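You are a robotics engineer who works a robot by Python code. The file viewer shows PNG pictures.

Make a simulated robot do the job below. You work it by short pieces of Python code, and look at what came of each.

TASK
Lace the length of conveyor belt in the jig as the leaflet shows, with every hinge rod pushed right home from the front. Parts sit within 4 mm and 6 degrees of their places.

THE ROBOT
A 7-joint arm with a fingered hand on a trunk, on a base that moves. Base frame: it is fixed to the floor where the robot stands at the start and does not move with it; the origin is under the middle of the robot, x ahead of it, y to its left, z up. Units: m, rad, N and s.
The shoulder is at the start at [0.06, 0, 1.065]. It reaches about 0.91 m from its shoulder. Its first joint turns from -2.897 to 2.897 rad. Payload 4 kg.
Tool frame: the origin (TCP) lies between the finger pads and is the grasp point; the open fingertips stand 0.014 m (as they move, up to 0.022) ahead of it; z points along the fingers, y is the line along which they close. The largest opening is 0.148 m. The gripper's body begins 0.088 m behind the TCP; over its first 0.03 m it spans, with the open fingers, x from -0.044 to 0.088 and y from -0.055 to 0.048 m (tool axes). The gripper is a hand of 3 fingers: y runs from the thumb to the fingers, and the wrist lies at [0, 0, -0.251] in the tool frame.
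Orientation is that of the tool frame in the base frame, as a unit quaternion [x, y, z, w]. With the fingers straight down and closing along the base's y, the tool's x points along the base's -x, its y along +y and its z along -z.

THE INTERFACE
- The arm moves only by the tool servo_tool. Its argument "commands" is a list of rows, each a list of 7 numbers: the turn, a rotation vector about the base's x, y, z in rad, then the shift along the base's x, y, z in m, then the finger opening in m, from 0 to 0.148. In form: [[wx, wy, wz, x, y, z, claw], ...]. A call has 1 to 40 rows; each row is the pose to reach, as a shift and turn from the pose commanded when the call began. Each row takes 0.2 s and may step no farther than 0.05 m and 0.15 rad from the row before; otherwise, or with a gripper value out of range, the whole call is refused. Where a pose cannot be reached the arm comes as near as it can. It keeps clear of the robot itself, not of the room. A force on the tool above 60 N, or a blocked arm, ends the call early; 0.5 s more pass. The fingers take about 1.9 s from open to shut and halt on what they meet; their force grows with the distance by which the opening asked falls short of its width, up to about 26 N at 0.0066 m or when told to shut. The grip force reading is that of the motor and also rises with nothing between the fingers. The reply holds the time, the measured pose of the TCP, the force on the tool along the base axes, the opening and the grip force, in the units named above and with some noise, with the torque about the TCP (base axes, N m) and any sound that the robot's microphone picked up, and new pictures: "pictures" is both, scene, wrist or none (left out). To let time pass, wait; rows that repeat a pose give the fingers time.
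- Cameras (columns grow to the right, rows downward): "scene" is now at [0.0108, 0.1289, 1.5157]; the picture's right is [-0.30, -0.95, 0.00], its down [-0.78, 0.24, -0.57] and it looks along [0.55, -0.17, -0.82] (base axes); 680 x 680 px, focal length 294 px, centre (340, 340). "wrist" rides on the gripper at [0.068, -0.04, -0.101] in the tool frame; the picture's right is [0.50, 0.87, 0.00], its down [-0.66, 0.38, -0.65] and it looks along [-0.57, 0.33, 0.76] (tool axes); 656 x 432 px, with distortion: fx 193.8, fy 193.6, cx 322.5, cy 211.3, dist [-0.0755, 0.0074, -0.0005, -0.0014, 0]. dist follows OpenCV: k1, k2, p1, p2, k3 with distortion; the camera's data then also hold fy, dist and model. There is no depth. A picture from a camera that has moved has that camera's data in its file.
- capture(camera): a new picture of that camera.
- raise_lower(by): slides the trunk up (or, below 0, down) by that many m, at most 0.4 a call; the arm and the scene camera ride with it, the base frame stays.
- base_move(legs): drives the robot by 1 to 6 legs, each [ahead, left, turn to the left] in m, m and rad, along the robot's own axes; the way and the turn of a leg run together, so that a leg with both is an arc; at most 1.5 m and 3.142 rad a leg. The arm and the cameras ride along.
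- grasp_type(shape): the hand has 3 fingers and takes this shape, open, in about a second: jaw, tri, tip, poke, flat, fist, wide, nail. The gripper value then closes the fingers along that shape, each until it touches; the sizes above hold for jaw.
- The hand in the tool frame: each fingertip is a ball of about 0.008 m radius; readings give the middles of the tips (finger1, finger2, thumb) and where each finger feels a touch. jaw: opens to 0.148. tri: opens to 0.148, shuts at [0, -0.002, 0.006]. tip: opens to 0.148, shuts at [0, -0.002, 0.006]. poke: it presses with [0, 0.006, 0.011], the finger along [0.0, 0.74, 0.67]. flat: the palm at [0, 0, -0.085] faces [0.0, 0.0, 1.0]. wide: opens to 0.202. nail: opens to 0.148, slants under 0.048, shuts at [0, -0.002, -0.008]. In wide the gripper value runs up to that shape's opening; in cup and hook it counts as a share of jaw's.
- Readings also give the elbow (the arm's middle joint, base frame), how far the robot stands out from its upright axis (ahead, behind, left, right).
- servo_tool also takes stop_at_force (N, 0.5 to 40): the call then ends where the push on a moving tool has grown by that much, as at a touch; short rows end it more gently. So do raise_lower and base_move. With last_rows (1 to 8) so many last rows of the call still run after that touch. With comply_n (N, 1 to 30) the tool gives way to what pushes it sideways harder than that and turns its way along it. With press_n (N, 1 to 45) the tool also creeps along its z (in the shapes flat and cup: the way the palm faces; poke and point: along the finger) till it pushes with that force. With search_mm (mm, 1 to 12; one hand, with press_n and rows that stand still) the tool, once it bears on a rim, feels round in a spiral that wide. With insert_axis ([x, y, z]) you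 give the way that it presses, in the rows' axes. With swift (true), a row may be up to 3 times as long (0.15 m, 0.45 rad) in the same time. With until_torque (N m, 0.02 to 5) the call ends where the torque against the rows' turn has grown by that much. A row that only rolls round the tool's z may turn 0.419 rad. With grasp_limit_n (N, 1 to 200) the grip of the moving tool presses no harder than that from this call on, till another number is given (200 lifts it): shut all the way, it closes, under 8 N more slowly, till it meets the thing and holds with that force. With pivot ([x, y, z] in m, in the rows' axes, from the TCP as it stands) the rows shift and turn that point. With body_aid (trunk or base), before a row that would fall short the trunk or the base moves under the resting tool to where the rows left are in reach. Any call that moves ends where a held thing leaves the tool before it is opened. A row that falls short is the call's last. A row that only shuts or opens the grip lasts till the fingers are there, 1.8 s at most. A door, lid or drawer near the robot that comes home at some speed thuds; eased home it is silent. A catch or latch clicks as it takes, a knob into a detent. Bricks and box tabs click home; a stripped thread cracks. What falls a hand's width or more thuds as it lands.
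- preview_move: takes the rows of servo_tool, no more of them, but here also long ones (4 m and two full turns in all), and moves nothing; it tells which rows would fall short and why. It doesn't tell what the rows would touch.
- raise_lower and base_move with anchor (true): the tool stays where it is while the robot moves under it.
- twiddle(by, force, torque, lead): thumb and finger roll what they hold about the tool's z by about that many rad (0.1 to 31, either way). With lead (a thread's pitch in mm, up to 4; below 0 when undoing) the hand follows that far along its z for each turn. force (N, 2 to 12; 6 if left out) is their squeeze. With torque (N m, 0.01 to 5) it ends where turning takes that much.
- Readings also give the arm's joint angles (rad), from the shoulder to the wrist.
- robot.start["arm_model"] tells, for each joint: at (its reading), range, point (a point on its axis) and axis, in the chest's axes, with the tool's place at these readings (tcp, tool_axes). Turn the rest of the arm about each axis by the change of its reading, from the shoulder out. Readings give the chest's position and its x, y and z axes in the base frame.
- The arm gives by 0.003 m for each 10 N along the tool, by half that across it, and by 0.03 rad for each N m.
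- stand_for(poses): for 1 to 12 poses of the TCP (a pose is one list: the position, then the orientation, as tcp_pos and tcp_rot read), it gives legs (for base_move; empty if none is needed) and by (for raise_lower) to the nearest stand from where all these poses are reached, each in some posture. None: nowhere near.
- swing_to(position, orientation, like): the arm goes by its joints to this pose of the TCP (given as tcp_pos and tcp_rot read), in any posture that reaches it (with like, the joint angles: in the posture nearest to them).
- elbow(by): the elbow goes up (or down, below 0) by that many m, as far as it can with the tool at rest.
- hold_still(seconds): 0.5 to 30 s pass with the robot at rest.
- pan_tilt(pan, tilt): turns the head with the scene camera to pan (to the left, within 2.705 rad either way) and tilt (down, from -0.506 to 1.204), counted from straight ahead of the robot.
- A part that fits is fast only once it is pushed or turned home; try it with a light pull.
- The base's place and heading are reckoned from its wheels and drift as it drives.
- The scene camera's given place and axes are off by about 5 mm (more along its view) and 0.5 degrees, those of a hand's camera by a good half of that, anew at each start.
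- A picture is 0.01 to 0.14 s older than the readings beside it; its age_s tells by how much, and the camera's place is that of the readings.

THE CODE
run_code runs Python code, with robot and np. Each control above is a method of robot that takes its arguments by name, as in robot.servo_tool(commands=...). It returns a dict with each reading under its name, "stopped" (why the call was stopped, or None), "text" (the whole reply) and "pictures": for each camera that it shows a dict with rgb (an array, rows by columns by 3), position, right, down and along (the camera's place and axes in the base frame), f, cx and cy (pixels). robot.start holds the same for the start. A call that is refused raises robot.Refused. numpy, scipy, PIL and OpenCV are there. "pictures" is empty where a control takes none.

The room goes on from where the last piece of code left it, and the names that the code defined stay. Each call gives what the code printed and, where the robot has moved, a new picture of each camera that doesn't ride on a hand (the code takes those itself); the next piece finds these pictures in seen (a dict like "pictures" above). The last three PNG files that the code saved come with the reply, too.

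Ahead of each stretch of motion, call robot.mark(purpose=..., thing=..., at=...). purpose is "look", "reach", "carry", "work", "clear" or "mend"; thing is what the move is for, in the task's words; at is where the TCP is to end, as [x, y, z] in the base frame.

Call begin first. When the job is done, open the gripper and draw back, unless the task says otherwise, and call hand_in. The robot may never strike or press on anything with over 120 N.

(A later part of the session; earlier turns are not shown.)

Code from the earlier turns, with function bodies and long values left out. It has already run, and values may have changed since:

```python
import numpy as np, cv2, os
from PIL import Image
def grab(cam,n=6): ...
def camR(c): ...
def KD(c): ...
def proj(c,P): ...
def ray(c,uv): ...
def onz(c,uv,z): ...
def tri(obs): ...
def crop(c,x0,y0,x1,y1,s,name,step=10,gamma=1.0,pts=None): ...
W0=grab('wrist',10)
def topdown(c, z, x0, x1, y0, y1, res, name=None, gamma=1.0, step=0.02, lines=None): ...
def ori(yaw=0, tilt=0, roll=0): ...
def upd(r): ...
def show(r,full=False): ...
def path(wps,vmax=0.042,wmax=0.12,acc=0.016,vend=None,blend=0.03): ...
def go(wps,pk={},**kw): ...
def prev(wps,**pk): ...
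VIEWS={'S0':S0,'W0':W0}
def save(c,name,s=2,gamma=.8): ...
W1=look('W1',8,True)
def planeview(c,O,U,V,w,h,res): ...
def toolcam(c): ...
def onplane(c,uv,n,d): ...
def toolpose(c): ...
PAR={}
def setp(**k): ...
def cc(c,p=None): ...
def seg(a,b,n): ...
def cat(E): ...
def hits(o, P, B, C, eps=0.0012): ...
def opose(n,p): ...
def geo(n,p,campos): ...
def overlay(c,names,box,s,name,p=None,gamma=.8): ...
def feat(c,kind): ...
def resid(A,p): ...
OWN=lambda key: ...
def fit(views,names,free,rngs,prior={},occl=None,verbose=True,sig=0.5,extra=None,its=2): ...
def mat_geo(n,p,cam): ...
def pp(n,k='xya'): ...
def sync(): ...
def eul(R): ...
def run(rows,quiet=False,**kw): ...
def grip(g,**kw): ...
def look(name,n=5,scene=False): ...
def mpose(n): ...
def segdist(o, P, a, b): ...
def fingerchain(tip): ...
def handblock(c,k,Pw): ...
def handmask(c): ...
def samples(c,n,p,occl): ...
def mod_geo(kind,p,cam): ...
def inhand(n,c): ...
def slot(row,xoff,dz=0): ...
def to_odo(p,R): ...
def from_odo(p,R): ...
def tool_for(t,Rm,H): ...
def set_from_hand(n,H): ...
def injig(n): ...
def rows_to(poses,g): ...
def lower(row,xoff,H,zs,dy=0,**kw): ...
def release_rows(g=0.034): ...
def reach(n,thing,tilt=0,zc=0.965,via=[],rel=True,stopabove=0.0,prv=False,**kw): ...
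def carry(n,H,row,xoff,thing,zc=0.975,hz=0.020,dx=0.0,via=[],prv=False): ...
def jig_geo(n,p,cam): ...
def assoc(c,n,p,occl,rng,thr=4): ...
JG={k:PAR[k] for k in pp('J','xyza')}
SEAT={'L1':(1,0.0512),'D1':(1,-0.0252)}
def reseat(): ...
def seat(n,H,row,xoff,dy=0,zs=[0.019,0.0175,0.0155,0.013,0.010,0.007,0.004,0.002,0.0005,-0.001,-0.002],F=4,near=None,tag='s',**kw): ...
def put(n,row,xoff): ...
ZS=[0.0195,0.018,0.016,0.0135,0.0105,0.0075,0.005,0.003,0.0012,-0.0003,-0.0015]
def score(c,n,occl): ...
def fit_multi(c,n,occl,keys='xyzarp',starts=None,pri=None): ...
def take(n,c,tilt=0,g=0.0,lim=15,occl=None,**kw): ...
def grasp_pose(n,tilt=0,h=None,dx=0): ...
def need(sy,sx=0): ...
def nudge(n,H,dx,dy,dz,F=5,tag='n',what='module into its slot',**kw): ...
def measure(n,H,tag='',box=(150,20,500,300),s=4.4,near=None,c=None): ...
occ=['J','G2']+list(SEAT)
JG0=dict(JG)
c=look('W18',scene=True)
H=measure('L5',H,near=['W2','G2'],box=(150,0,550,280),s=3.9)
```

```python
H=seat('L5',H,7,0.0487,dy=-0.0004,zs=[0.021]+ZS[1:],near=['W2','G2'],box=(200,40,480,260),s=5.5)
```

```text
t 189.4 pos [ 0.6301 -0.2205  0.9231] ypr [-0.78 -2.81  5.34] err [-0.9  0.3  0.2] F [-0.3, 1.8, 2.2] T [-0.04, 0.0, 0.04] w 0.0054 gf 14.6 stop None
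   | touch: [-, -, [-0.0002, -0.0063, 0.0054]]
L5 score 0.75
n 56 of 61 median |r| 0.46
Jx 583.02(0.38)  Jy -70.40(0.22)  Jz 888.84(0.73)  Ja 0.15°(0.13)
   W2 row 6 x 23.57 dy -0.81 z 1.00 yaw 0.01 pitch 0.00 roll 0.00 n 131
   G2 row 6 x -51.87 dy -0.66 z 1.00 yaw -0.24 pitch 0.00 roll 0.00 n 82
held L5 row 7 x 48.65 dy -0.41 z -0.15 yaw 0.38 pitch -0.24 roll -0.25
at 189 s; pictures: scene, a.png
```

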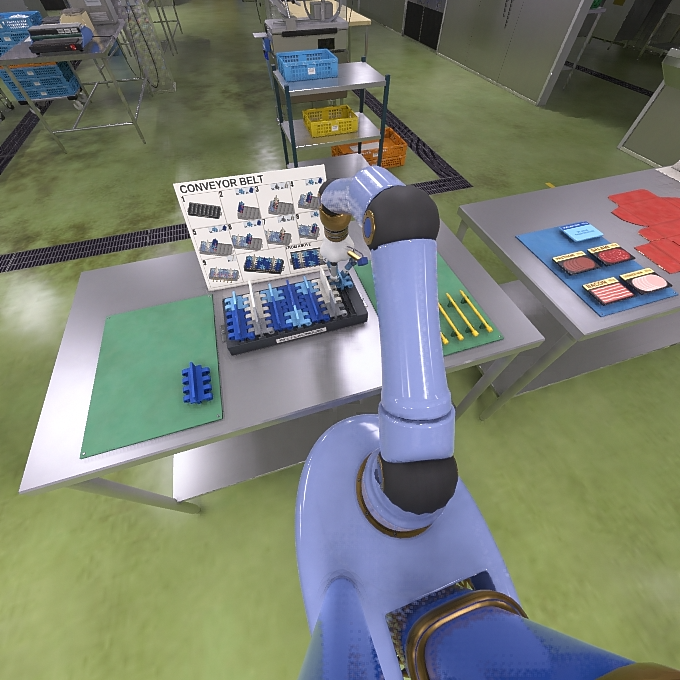

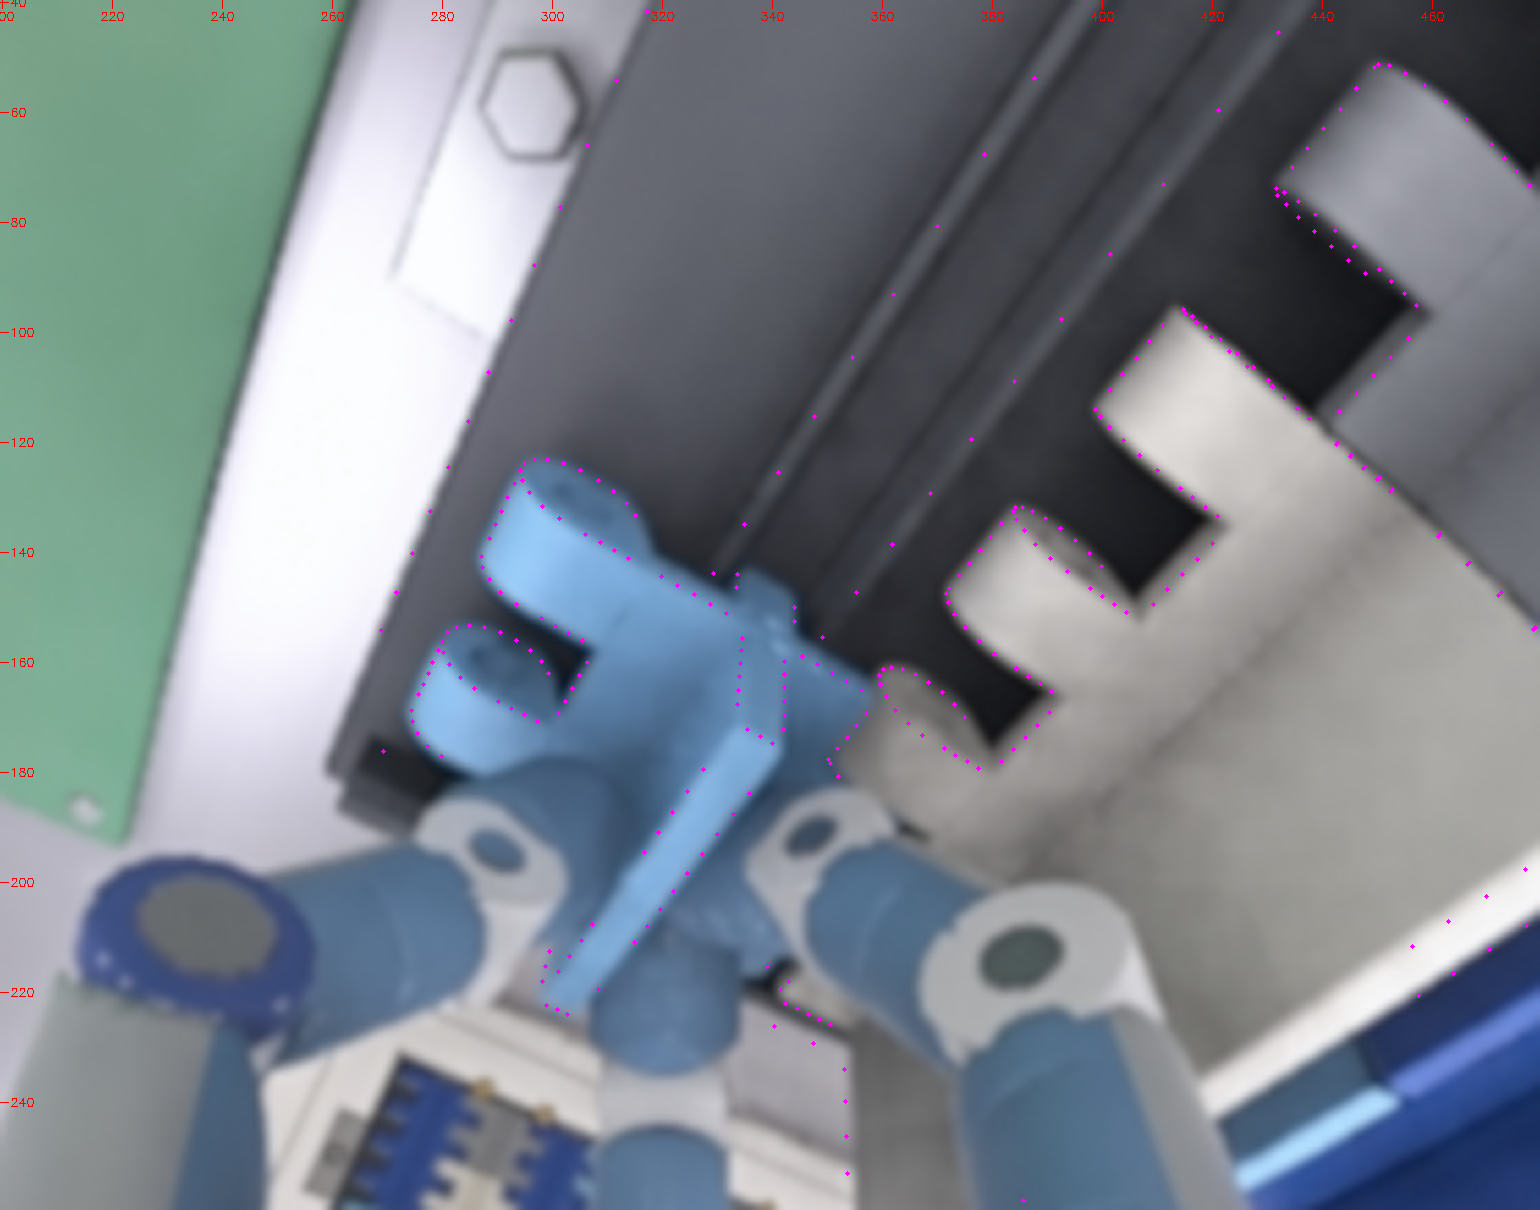

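```python
SEAT['L5']=(7,0.0497); PAR.update(JG); reseat()
b=dict(PAR); s=fit_multi(VIEWS['W15'],'D5',['D5'],keys='xya'); print([round(float(PAR[k]-b[k])*1e3,1) for k in pp('D5','xya')])
if s<0.5: PAR.update(b)
r=reach('D5','long dark-blue module for row 7',tilt=0,zc=0.988,h=0.0155)
c=look('W19',scene=True)
H=take('D5',c,tilt=0)
PAR.update(JG)
r=carry('D5',H,7,-0.0260,'long dark-blue module to the front of row 7',zc=1.005,hz=0.022,dx=-0.0025)
H=measure('D5',H,near=['W2','G2','L5'],box=(150,20,550,300),s=3.9)
```

```text
D5 score 0.78
[1.9, -0.3, -7.7]
t 195.2 pos [0.4321 0.2129 0.8904] ypr [ 2.52 -0.4   0.14] err [-0.3 -0.4 -1.2] F [-0.5, -0.4, -0.1] T [0.03, -0.04, -0.02] w 0.0398 gf 0.1 stop None
miss [ 0.6 -0.7 -1.4] [ 0.   -0.4   0.14]
D5 score 0.79
moved [-0.08, 0.65, -0.78] 0.2142706400395917
corr [-0.7  1.4 -0.9] [ 0.21  0.4  -0.14]
t 197.1 pos [0.4305 0.2144 0.8906] ypr [ 2.48  0.31 -0.19] err [-1.1 -0.3 -0.1] F [0.8, -0.7, 0.2] T [0.0, 0.02, 0.0] w 0.0068 gf 13.5 stop None
   | touch: [-, [-0.0066, -0.0027, 0.0057], [-0.0004, -0.0077, 0.0069]]
[[0.0119, 0.0076, 0.0071], [-0.0072, 0.0041, 0.0059], [-0.0004, -0.0155, 0.0067]]
D5 score 0.77
H [ 0.0006 -0.0041  0.0362] [-0.6739 -0.5476 -0.4551]
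t 201.5 pos [ 0.554  -0.2197  0.9456] ypr [ 1.18  0.2  -0.4 ] err [-1.6  0.  -0.8] F [0.4, -0.4, 0.1] T [0.01, 0.01, -0.03] w 0.0055 gf 14.8 stop None
   | touch: [-, -, [-0.0002, -0.0071, 0.0064]]
D5 score 0.75
n 91 of 114 median |r| 0.66
Jx 582.36(0.30)  Jy -70.08(0.33)  Jz 887.66(0.77)  Ja 0.10°(0.12)
   W2 row 6 x 24.29 dy 0.08 z 1.00 yaw -0.03 pitch 0.00 roll 0.00 n 38
   G2 row 6 x -52.00 dy -0.15 z 1.00 yaw 0.06 pitch 0.00 roll 0.00 n 49
   L5 row 7 x 49.19 dy 0.21 z 1.00 yaw 0.03 pitch 0.00 roll 0.00 n 52
held D5 row 7 x -27.53 dy 1.15 z 22.37 yaw 0.23 pitch -1.19 roll 2.01
at 202 s; pictures: scene, b.png, a.png
```

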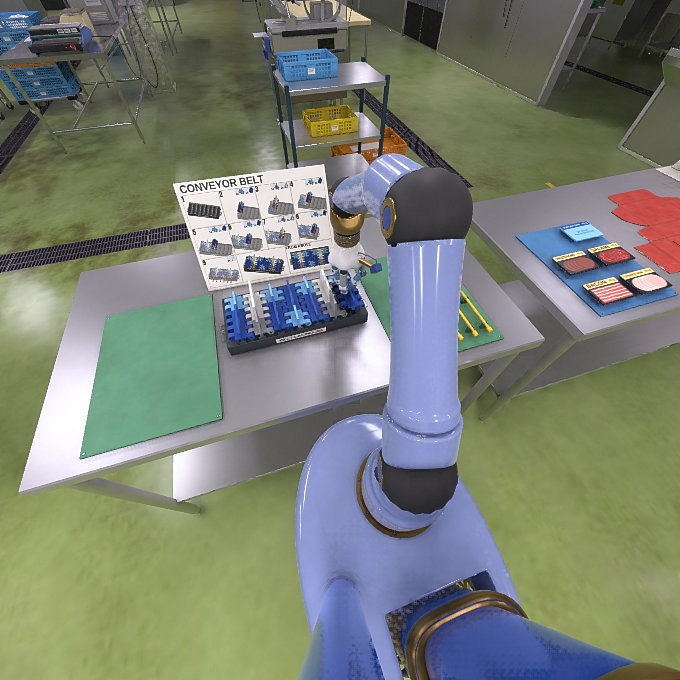

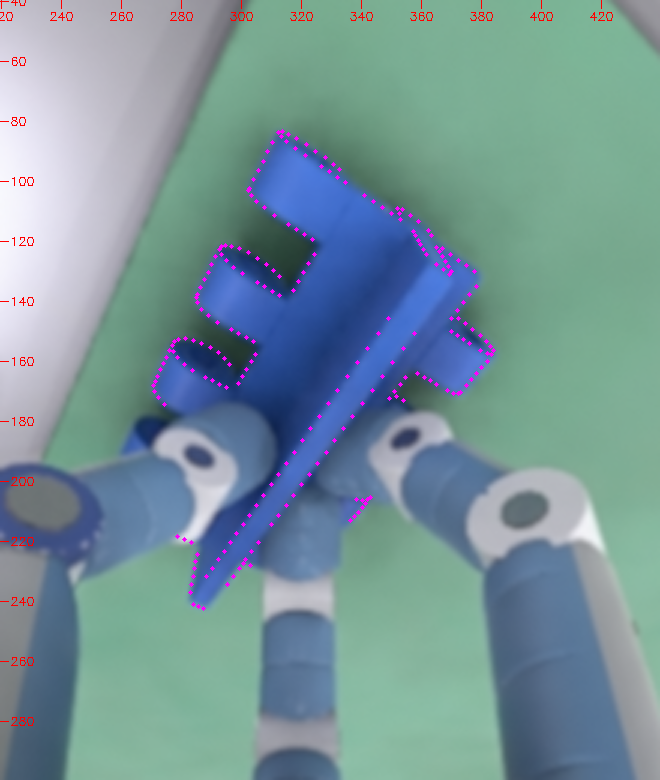

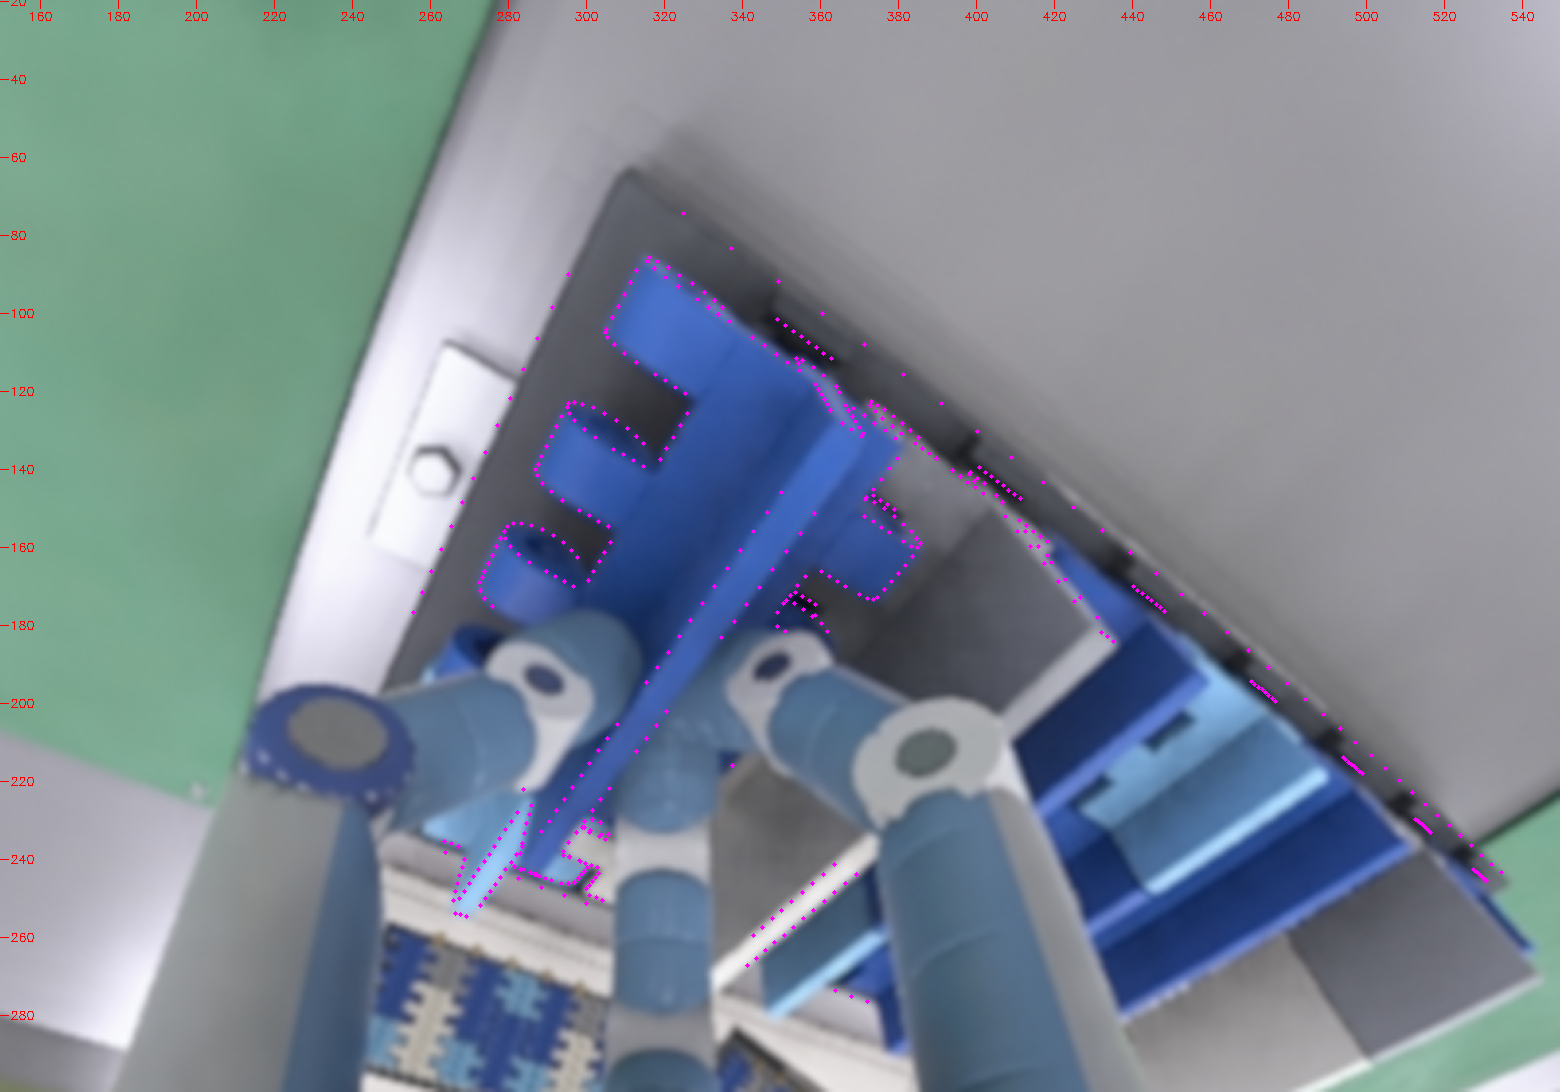

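```python
H=seat('D5',H,7,-0.0265,dy=0.0,zs=[0.020]+ZS[1:],near=['W2','G2','L5'],box=(200,40,480,280),s=5.5)
```

```text
t 204.0 pos [ 0.5574 -0.2199  0.924 ] ypr [ 0.63 -1.63 -1.54] err [-0.  -0.3  1.6] F [0.1, -0.6, 2.2] T [-0.03, 0.0, 0.0] w 0.0056 gf 14.8 stop None
   | touch: [-, -, [-0.0011, -0.0074, 0.0059]]
D5 score 0.75
n 110 of 112 median |r| 0.21
Jx 583.18(0.18)  Jy -70.76(0.31)  Jz 887.89(0.85)  Ja 0.07°(0.08)
   W2 row 6 x 25.81 dy 0.56 z 1.00 yaw -0.12 pitch 0.00 roll 0.00 n 36
   G2 row 6 x -51.24 dy 0.14 z 1.00 yaw 0.14 pitch 0.00 roll 0.00 n 61
   L5 row 7 x 51.13 dy 0.32 z 1.00 yaw -0.07 pitch 0.00 roll 0.00 n 89
held D5 row 7 x -25.49 dy 0.18 z 1.48 yaw -0.02 pitch -0.52 roll 0.14
at 204 s; pictures: scene, a.png
```

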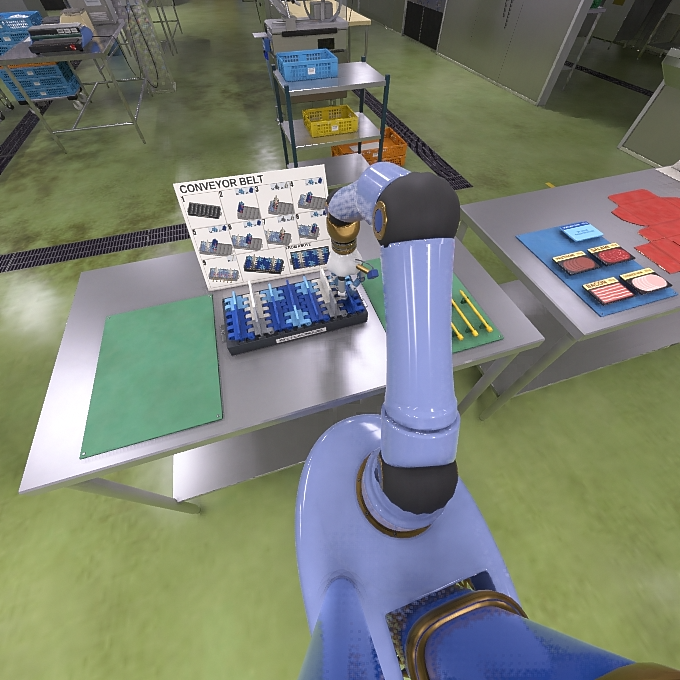

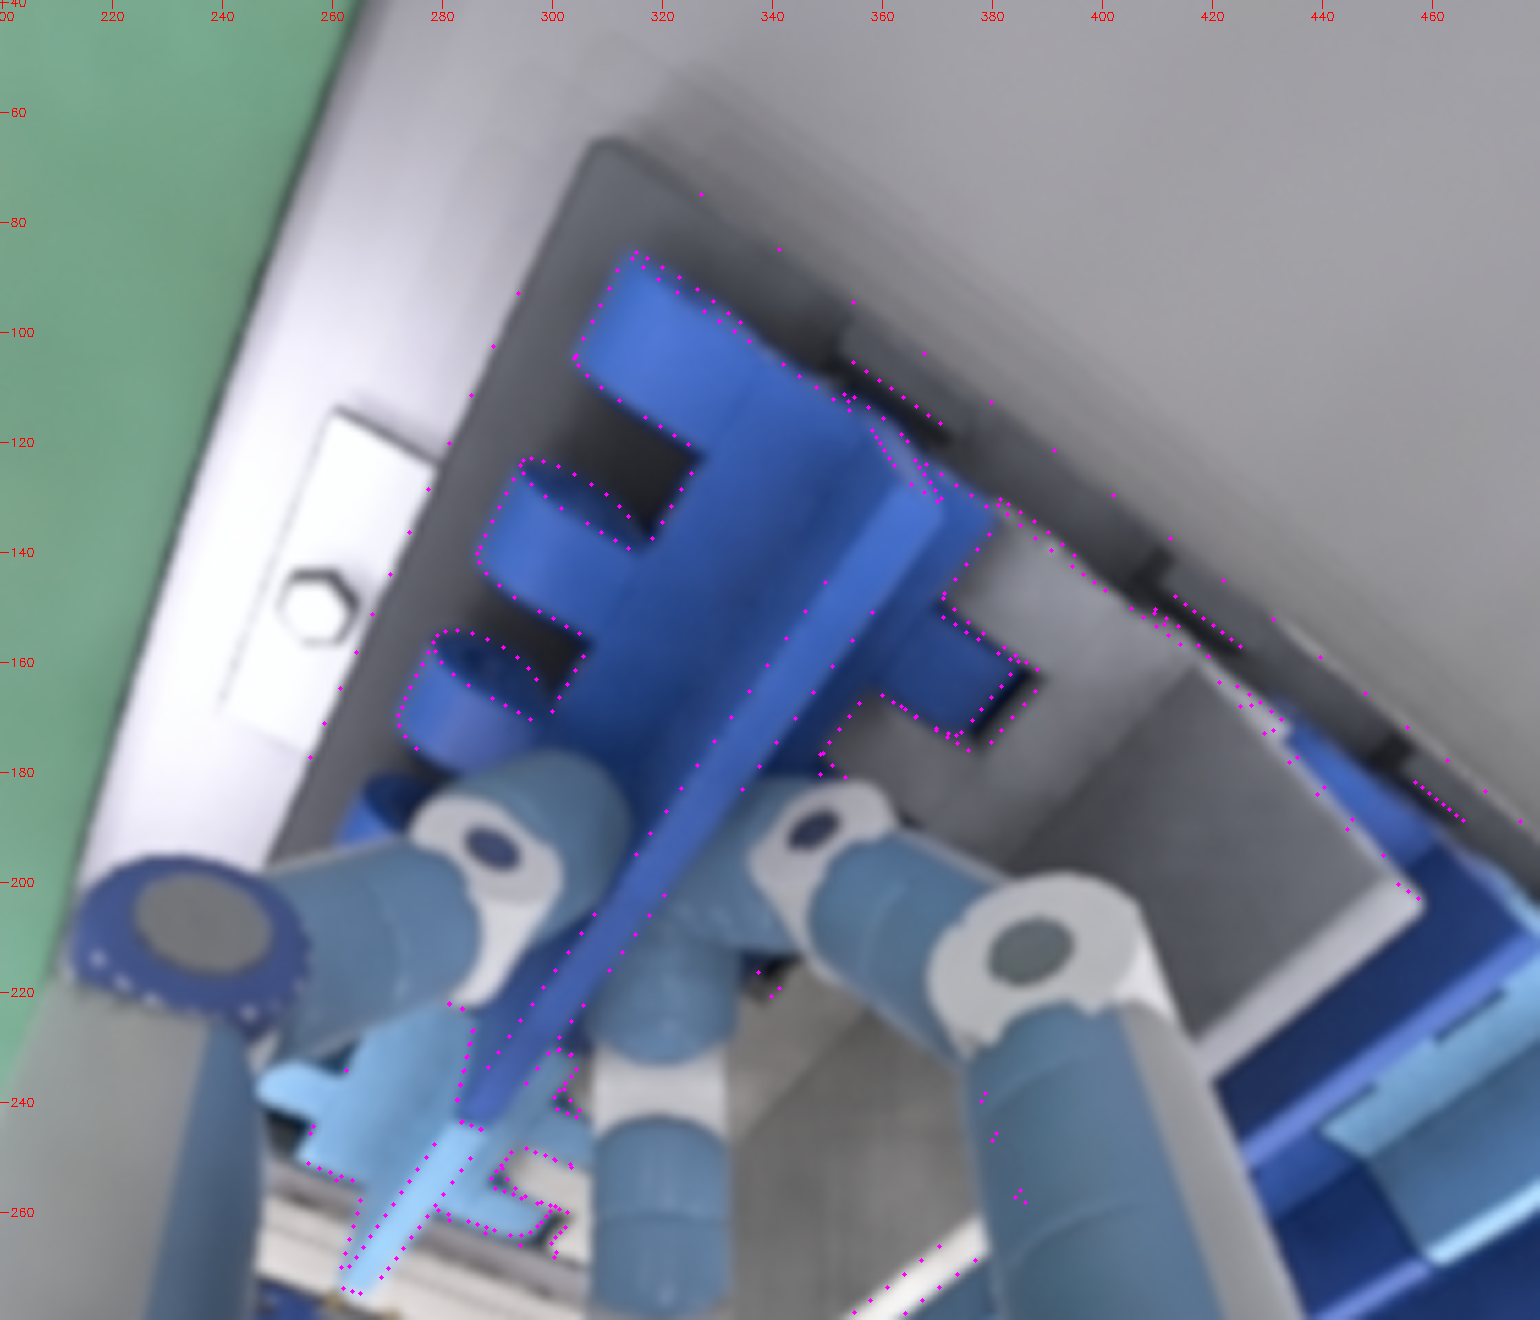

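```python
SEAT['D5']=(7,-0.0258); PAR.update(JG); reseat()
setp(qr=0.003,ql=0.150,qt=0.012,qtr=0.0015,qhr=0.006,qhl=0.012)
def rod_geo(n,p,cam):
    E=[]; d=np.hypot(cam[1],cam[2]); a0=np.arctan2(cam[2],cam[1])
    def sil(x0,r0,x1,r1,k):
        for s in (1,-1):
            a=a0+s*np.arccos(min(r0/d,1)); u=np.array([0,np.cos(a),np.sin(a)])
            e=seg(np.array([x0,0,0])+u*r0,np.array([x1,0,0])+u*r1,k); E.append(e)
    L=p['ql']
    sil(-0.015,p['qr'],L-p['qt']+0.015,p['qr'],40); sil(L-p['qt'],p['qr'],L,p['qtr'],6); sil(-p['qhl'],p['qhr'],0,p['qhr'],6)
    def cap(x,r,sgn,k):
        # the half of the rim that is an outline
        facing=(cam[0]-x)*sgn>0; th=a0+(np.pi if facing else 0)+np.linspace(-1.1,1.1,k)
        E.append((np.c_[np.full(k,x),r*np.cos(th),r*np.sin(th)],np.c_[np.zeros(k),-np.sin(th),np.cos(th)]))
    cap(L,p['qtr'],1,3); cap(-p['qhl'],p['qhr'],-1,9)
    facing=cam[0]>0; th=a0+(np.pi if facing else 0)+np.array([-1.25,-1.05,-0.85,0.85,1.05,1.25]); r=p['qhr']
    E.append((np.c_[np.zeros(6),r*np.cos(th),r*np.sin(th)],np.c_[np.zeros(6),-np.sin(th),np.cos(th)]))
    return (*cat(E),[],[(-p['qhl'],0,0,0,p['qhr']-0.0002),(0,L-p['qt'],0,0,p['qr']-0.0002)])
RODS=['R%d'%i for i in range(1,7)]
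T=[tri([(cc(VIEWS['W10']),np.array(a)),(cc(VIEWS['W13']),np.array(b)),(cc(VIEWS['W18']),np.array(d))]) for a,b,d in [((382,146),(499,178),(553,235)),((320,103),(467,146),(537,217)),((240.5,49.5),(421,102.5),(517,194))]]
for t in T: print(t)
S16=VIEWS['SW16']; crop(S16,380,285,510,370,11,'b.png')
for i,n in enumerate(RODS): setp(**{n+'x':T[0][0][0]-0.150,n+'y':T[0][0][1]-0.045*i,n+'z':T[0][0][2]-PAR['zm'],n+'a':0.,n+'p':0.,n+'r':0.})
overlay(W0,RODS,(170,60,340,220),8,'a.png'); overlay(VIEWS['W18'],RODS,(360,0,656,260),4,'c.png')
```

```text
(array([ 0.5098, -0.3394,  0.8758]), [[0.7, -1.1], [-0.7, 0.4], [-0.0, 0.4]])
(array([ 0.5103, -0.3841,  0.8756]), [[1.0, -1.4], [-1.4, 0.2], [0.2, 0.7]])
(array([ 0.5102, -0.4289,  0.8752]), [[0.5, -1.7], [-0.6, 0.6], [-0.3, 0.5]])
at 204 s; pictures: b.png, a.png, c.png
```

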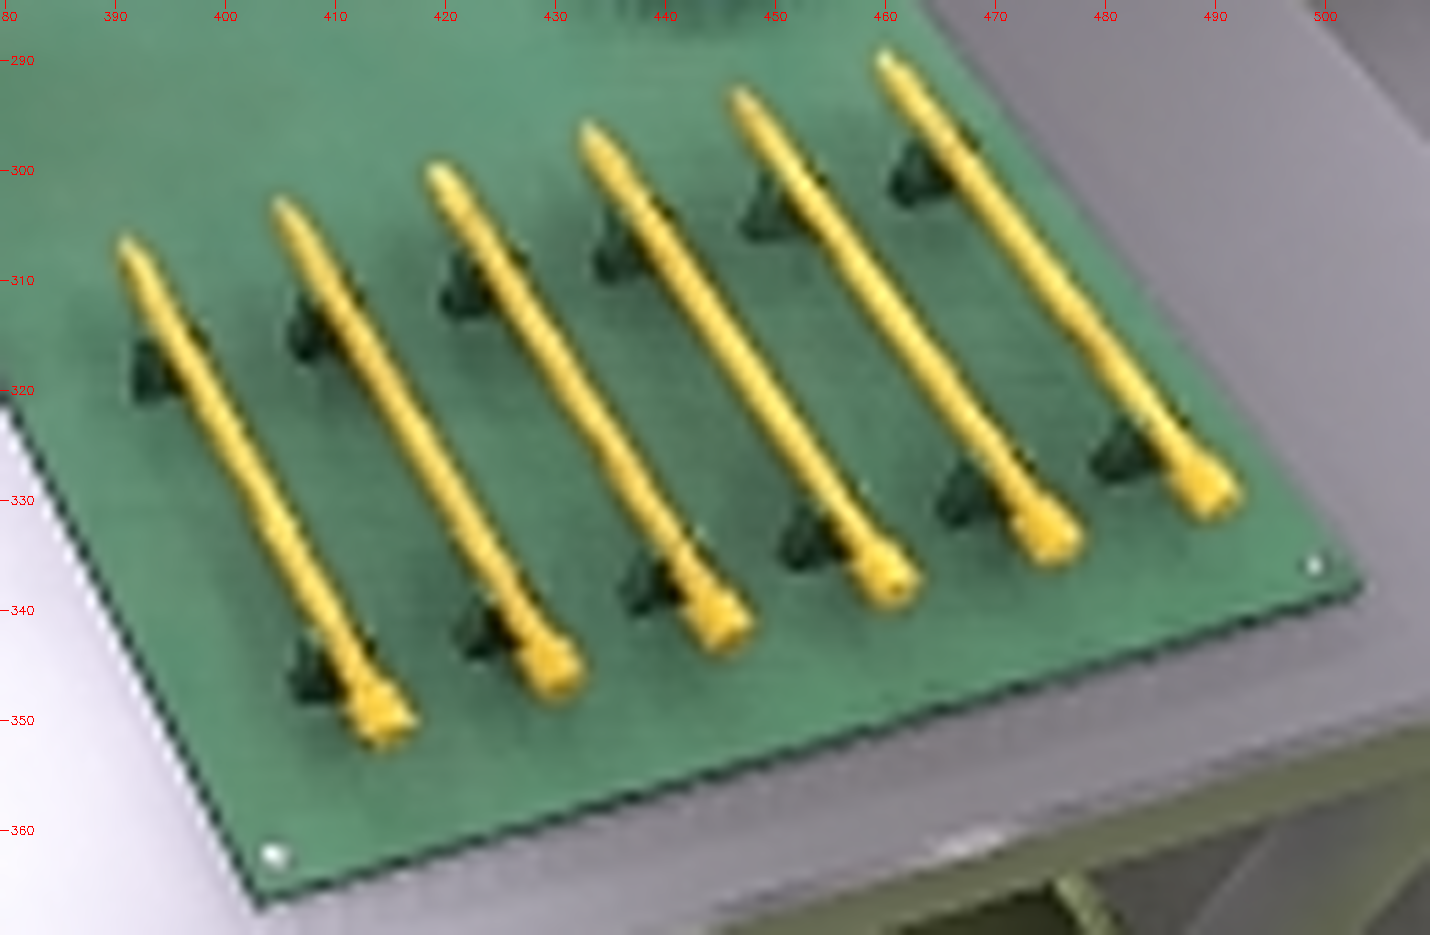

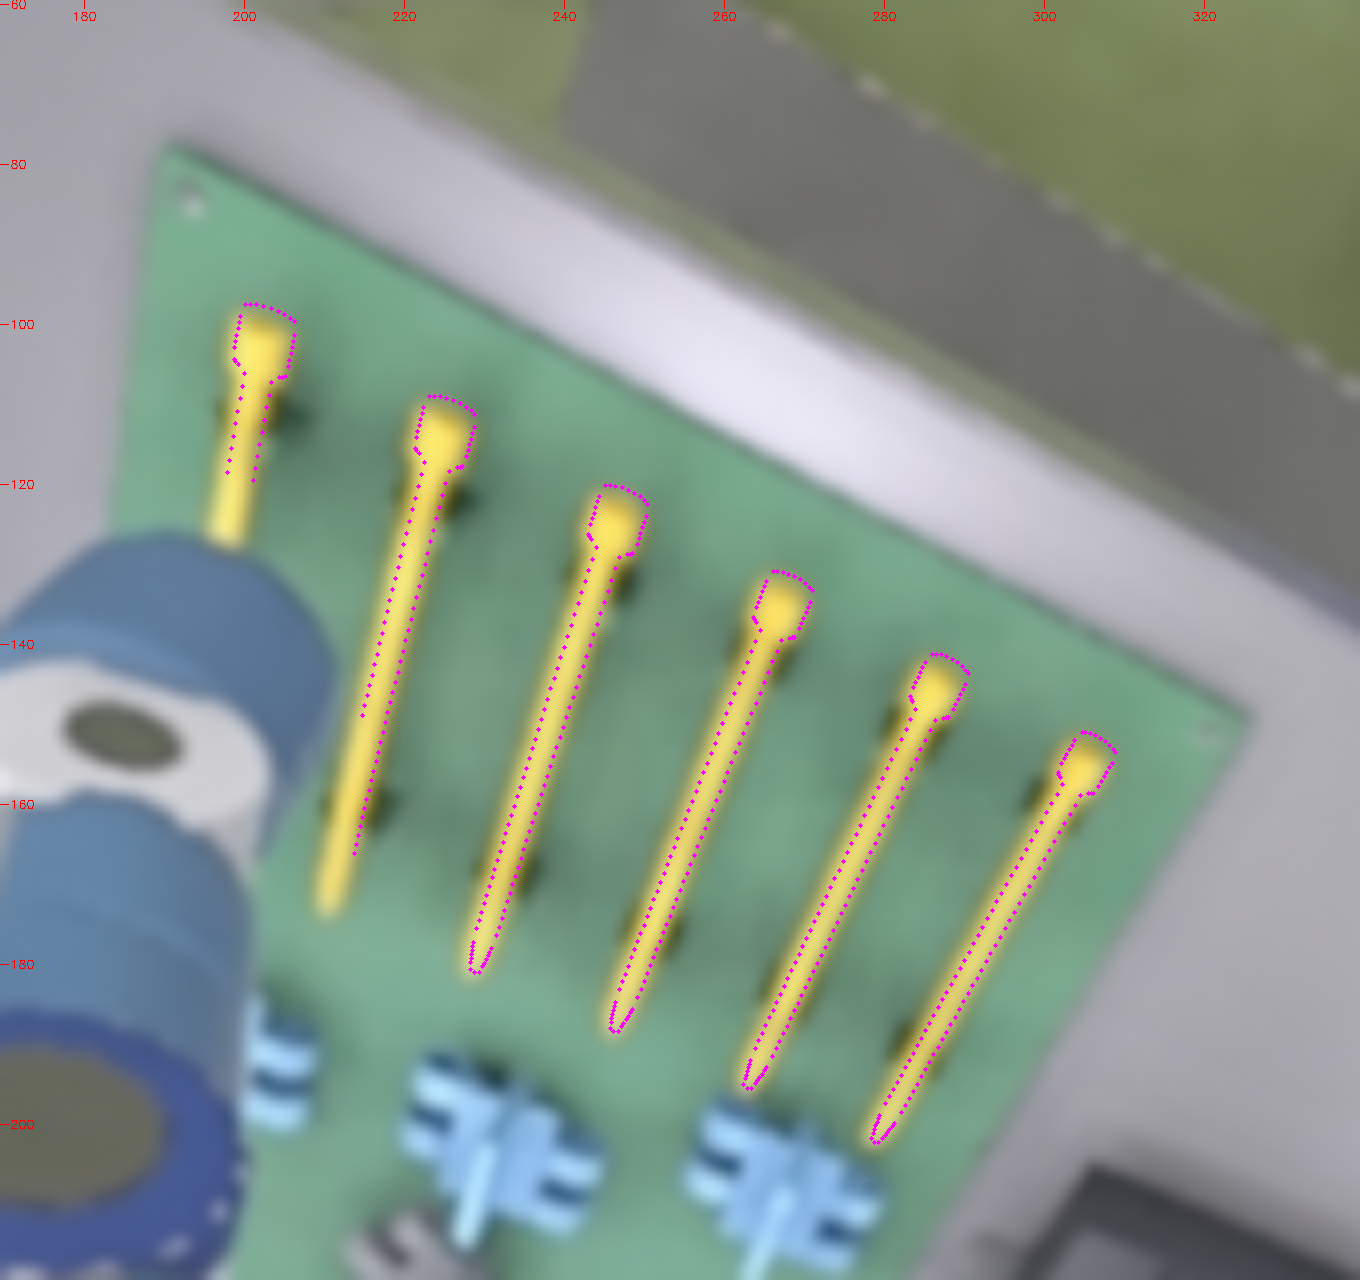

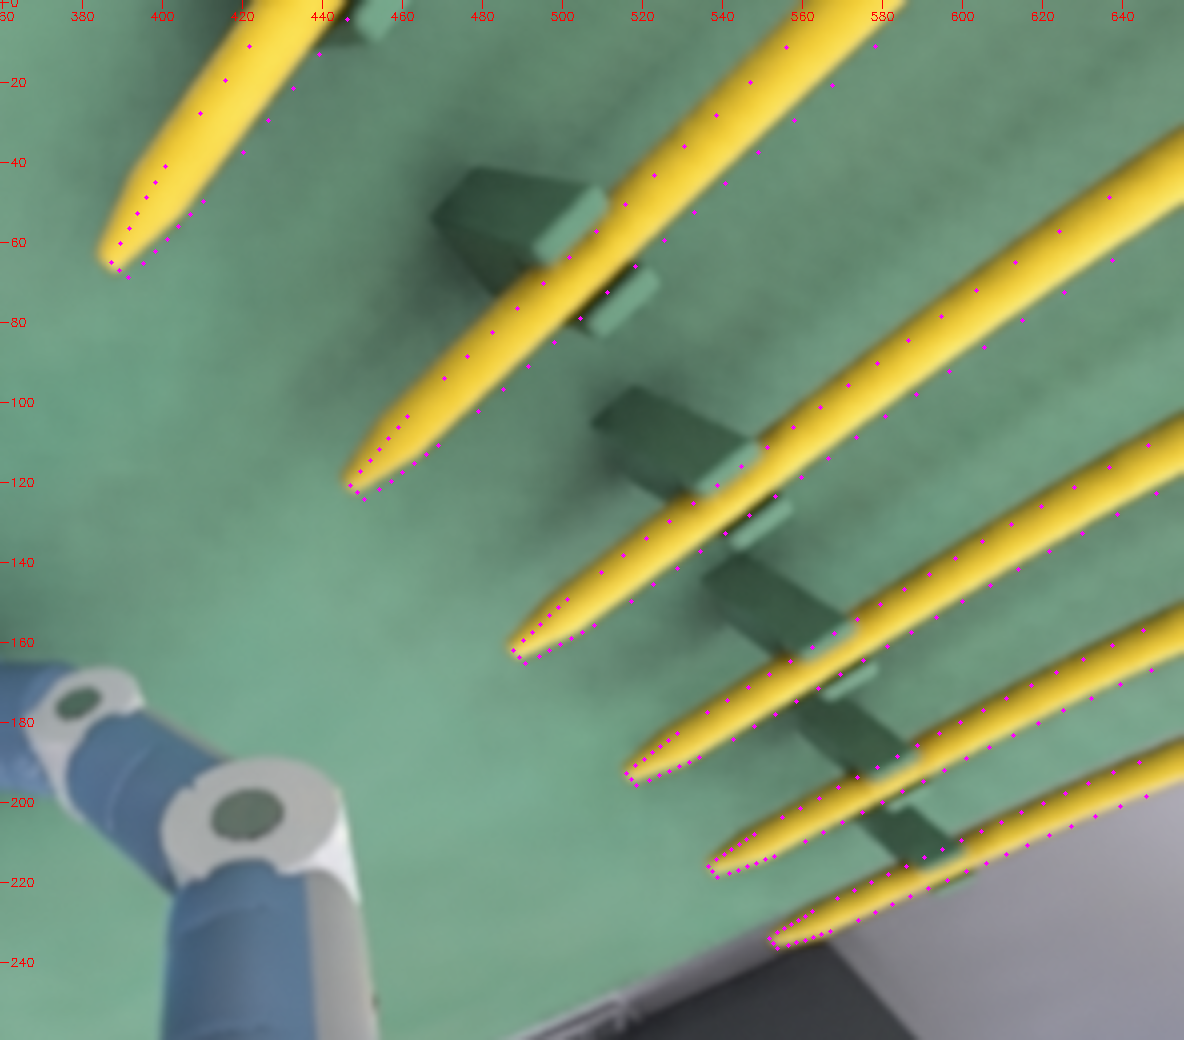

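```python
def OWN(key):
    if key in('Rk','P'): return None
    return key[:-1] if key[0].isupper() and len(key)>1 else None
S16['mask']=[]; S16['wt']=0.6
setp(qhl=0.009,qt=0.010)
for n in RODS: PAR[n+'x']+=0.0005
vs=[W0,VIEWS['W10'],VIEWS['W13'],VIEWS['W18'],S16]
pri={n+'a':(0,0.004) for n in RODS}
fit(vs,RODS,['qr','ql','qt','qtr','qhr','qhl']+sum([pp(n,'xyza') for n in RODS],[]),[4,3,2,2],prior=pri)
c=VIEWS['W13']; b=dict(PAR); fit([c],RODS[:4],['qr','qt','qtr']+sum([pp(n,'xy') for n in RODS[:4]],[]),[3,2,2]); PAR.update(b)
# hole size from a close picture of the held white module
c=VIEWS['GW2']; Hh=np.array([0.0221,-0.0038,0.0504])
b=dict(PAR); p,R=from_odo(*toolpose(c)); t=p+R.apply(Hh); setp(W2x=t[0],W2y=t[1],W2z=t[2]-PAR['zm'],W2a=np.radians(-3.4),W2r=0.,W2p=0.); fit_multi(c,'W2',['W2'])
t,R=opose('W2',PAR); O=t+R@np.array([-0.0505,0.04,-0.004])
im=planeview(cc(c),O,-R[:,1],R[:,2],0.08,0.03,0.00005); 
for k in range(0,80,2): cv2.line(im,(k*20,0),(k*20,8 if k%10 else 20),(255,0,0),1)
for k in range(0,30,2): cv2.line(im,(0,600-k*20),(8 if (k-4)%10 else 20,600-k*20),(255,0,0),1)
Image.fromarray(im).save('a.png'); PAR.update(b)
overlay(VIEWS['W13'],RODS,(340,0,656,200),4,'c.png')
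```

```text
n 1890 of 1909 median |r| 0.32
qr 3.41(0.05)  ql 147.72(0.86)  qt 8.15(0.90)  qtr 1.54(0.21)  qhr 6.04(0.36)  qhl 10.32(1.06)  R1x 361.84(0.91)  R1y -339.77(0.33)  R1z 21.02(0.26)  R1a 0.13°(0.16)  R2x 362.11(0.91)  R2y -384.69(0.35)  R2z 20.60(0.22)  R2a 0.13°(0.16)  R3x 362.29(0.90)  R3y -429.94(0.38)  R3z 20.12(0.21)  R3a 0.17°(0.16)  R4x 361.97(0.91)  R4y -475.30(0.37)  R4z 19.64(0.26)  R4a 0.18°(0.16)  R5x 362.24(0.90)  R5y -520.77(0.36)  R5z 19.98(0.49)  R5a 0.02°(0.19)  R6x 362.45(0.89)  R6y -565.94(0.41)  R6z 20.42(0.80)  R6a -0.04°(0.20)
n 172 of 178 median |r| 0.15
qr 3.31(0.09)  qt 7.59(1.38)  qtr 1.46(0.35)  R1x 361.23(0.63)  R1y -339.50(0.24)  R2x 361.36(0.53)  R2y -384.53(0.17)  R3x 361.47(0.44)  R3y -429.68(0.17)  R4x 361.62(0.41)  R4y -475.16(0.20)
W2 score 0.80
at 204 s; pictures: a.png, c.png
```

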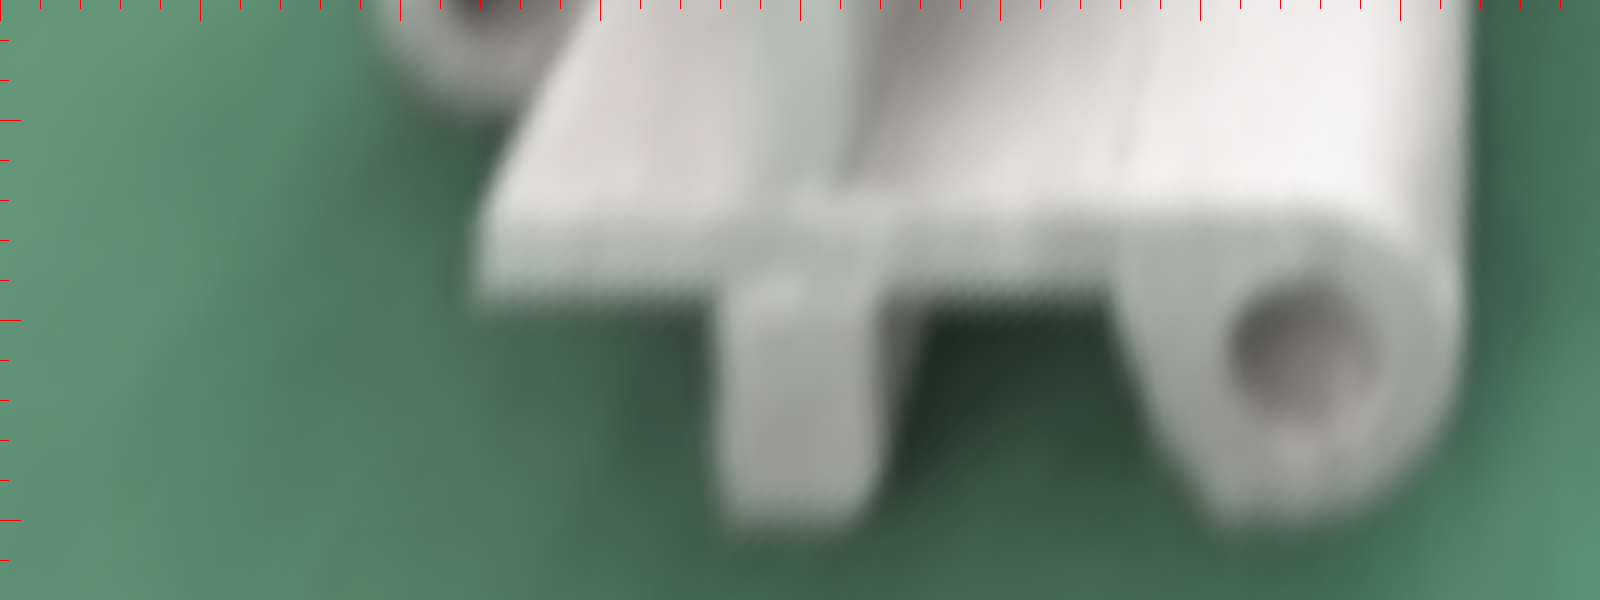

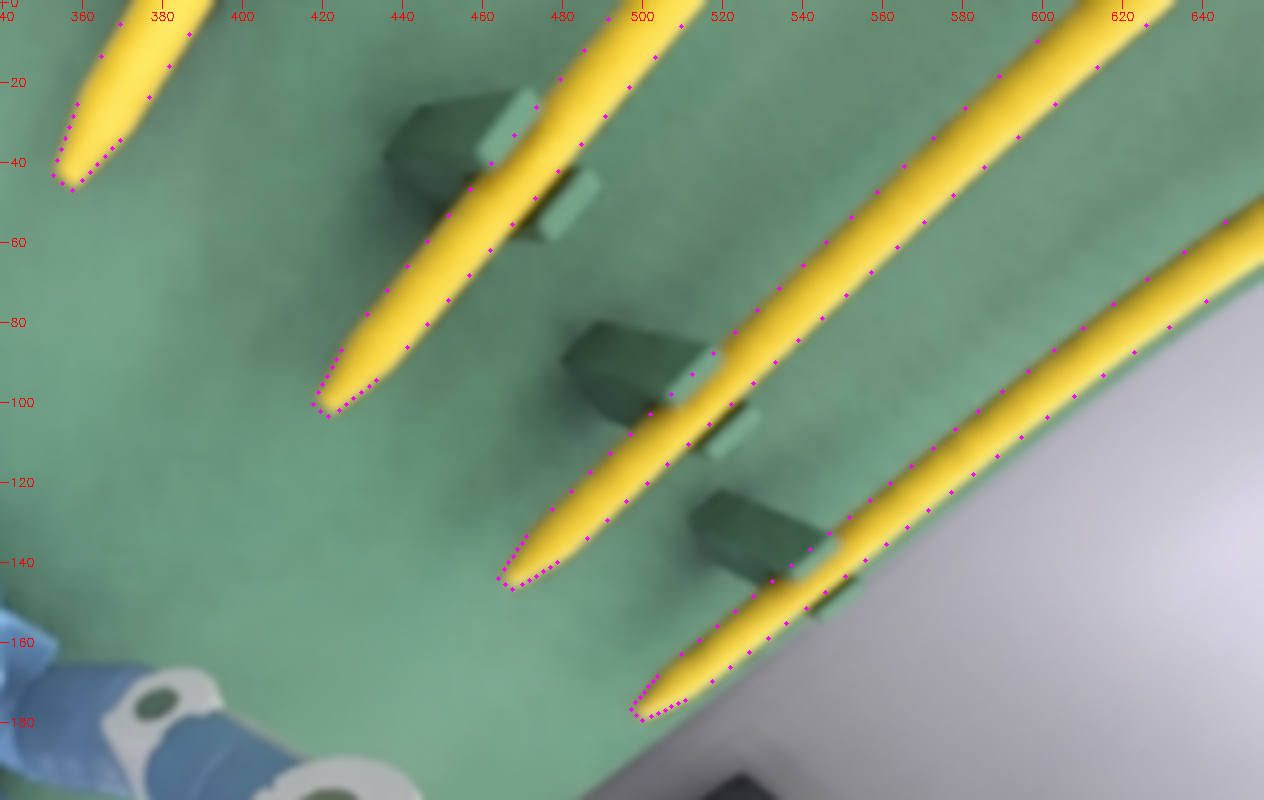

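```python
def sphere_pts(k,C,r,n=40):
    v=C-k['position']; d=np.linalg.norm(v); v/=d; a=np.cross(v,[0,0,1.]); a/=np.linalg.norm(a); b=np.cross(v,a)
    rr=r*np.sqrt(1-(r/d)**2); th=np.linspace(0,2*np.pi,n,endpoint=False)
    return proj(k,C-v*r*r/d+rr*(np.cos(th)[:,None]*a+np.sin(th)[:,None]*b))
def tipsplot(c,box,s,name,tips=None):
    k=cc(dict(c,stand=None)); p,R=toolpose(c); pts=[]
    for t in (c['tips'] if tips is None else tips): pts+=list(sphere_pts(k,p+R.apply(t),0.008))
    crop(c,*box,s,name,pts=pts,gamma=.8)
tipsplot(W1,(150,110,490,300),4.6,'a.png',np.array([[0.071,0.041,0.006],[-0.071,0.041,0.006],[0,-0.082,0.006]]))
t4=np.mean([VIEWS[n]['tips'] for n in ['W3','W7','W8','W9','W10','WB','W13','W14','W15','W16','W17','W18','W19']],0); print(t4)
tipsplot(VIEWS['W9'],(240,150,410,270),9,'b.png',t4)
```

```text
[[ 0.0238  0.0141  0.0059]
 [-0.0239  0.0138  0.0059]
 [ 0.0001 -0.0278  0.0061]]
at 204 s; pictures: a.png, b.png
```

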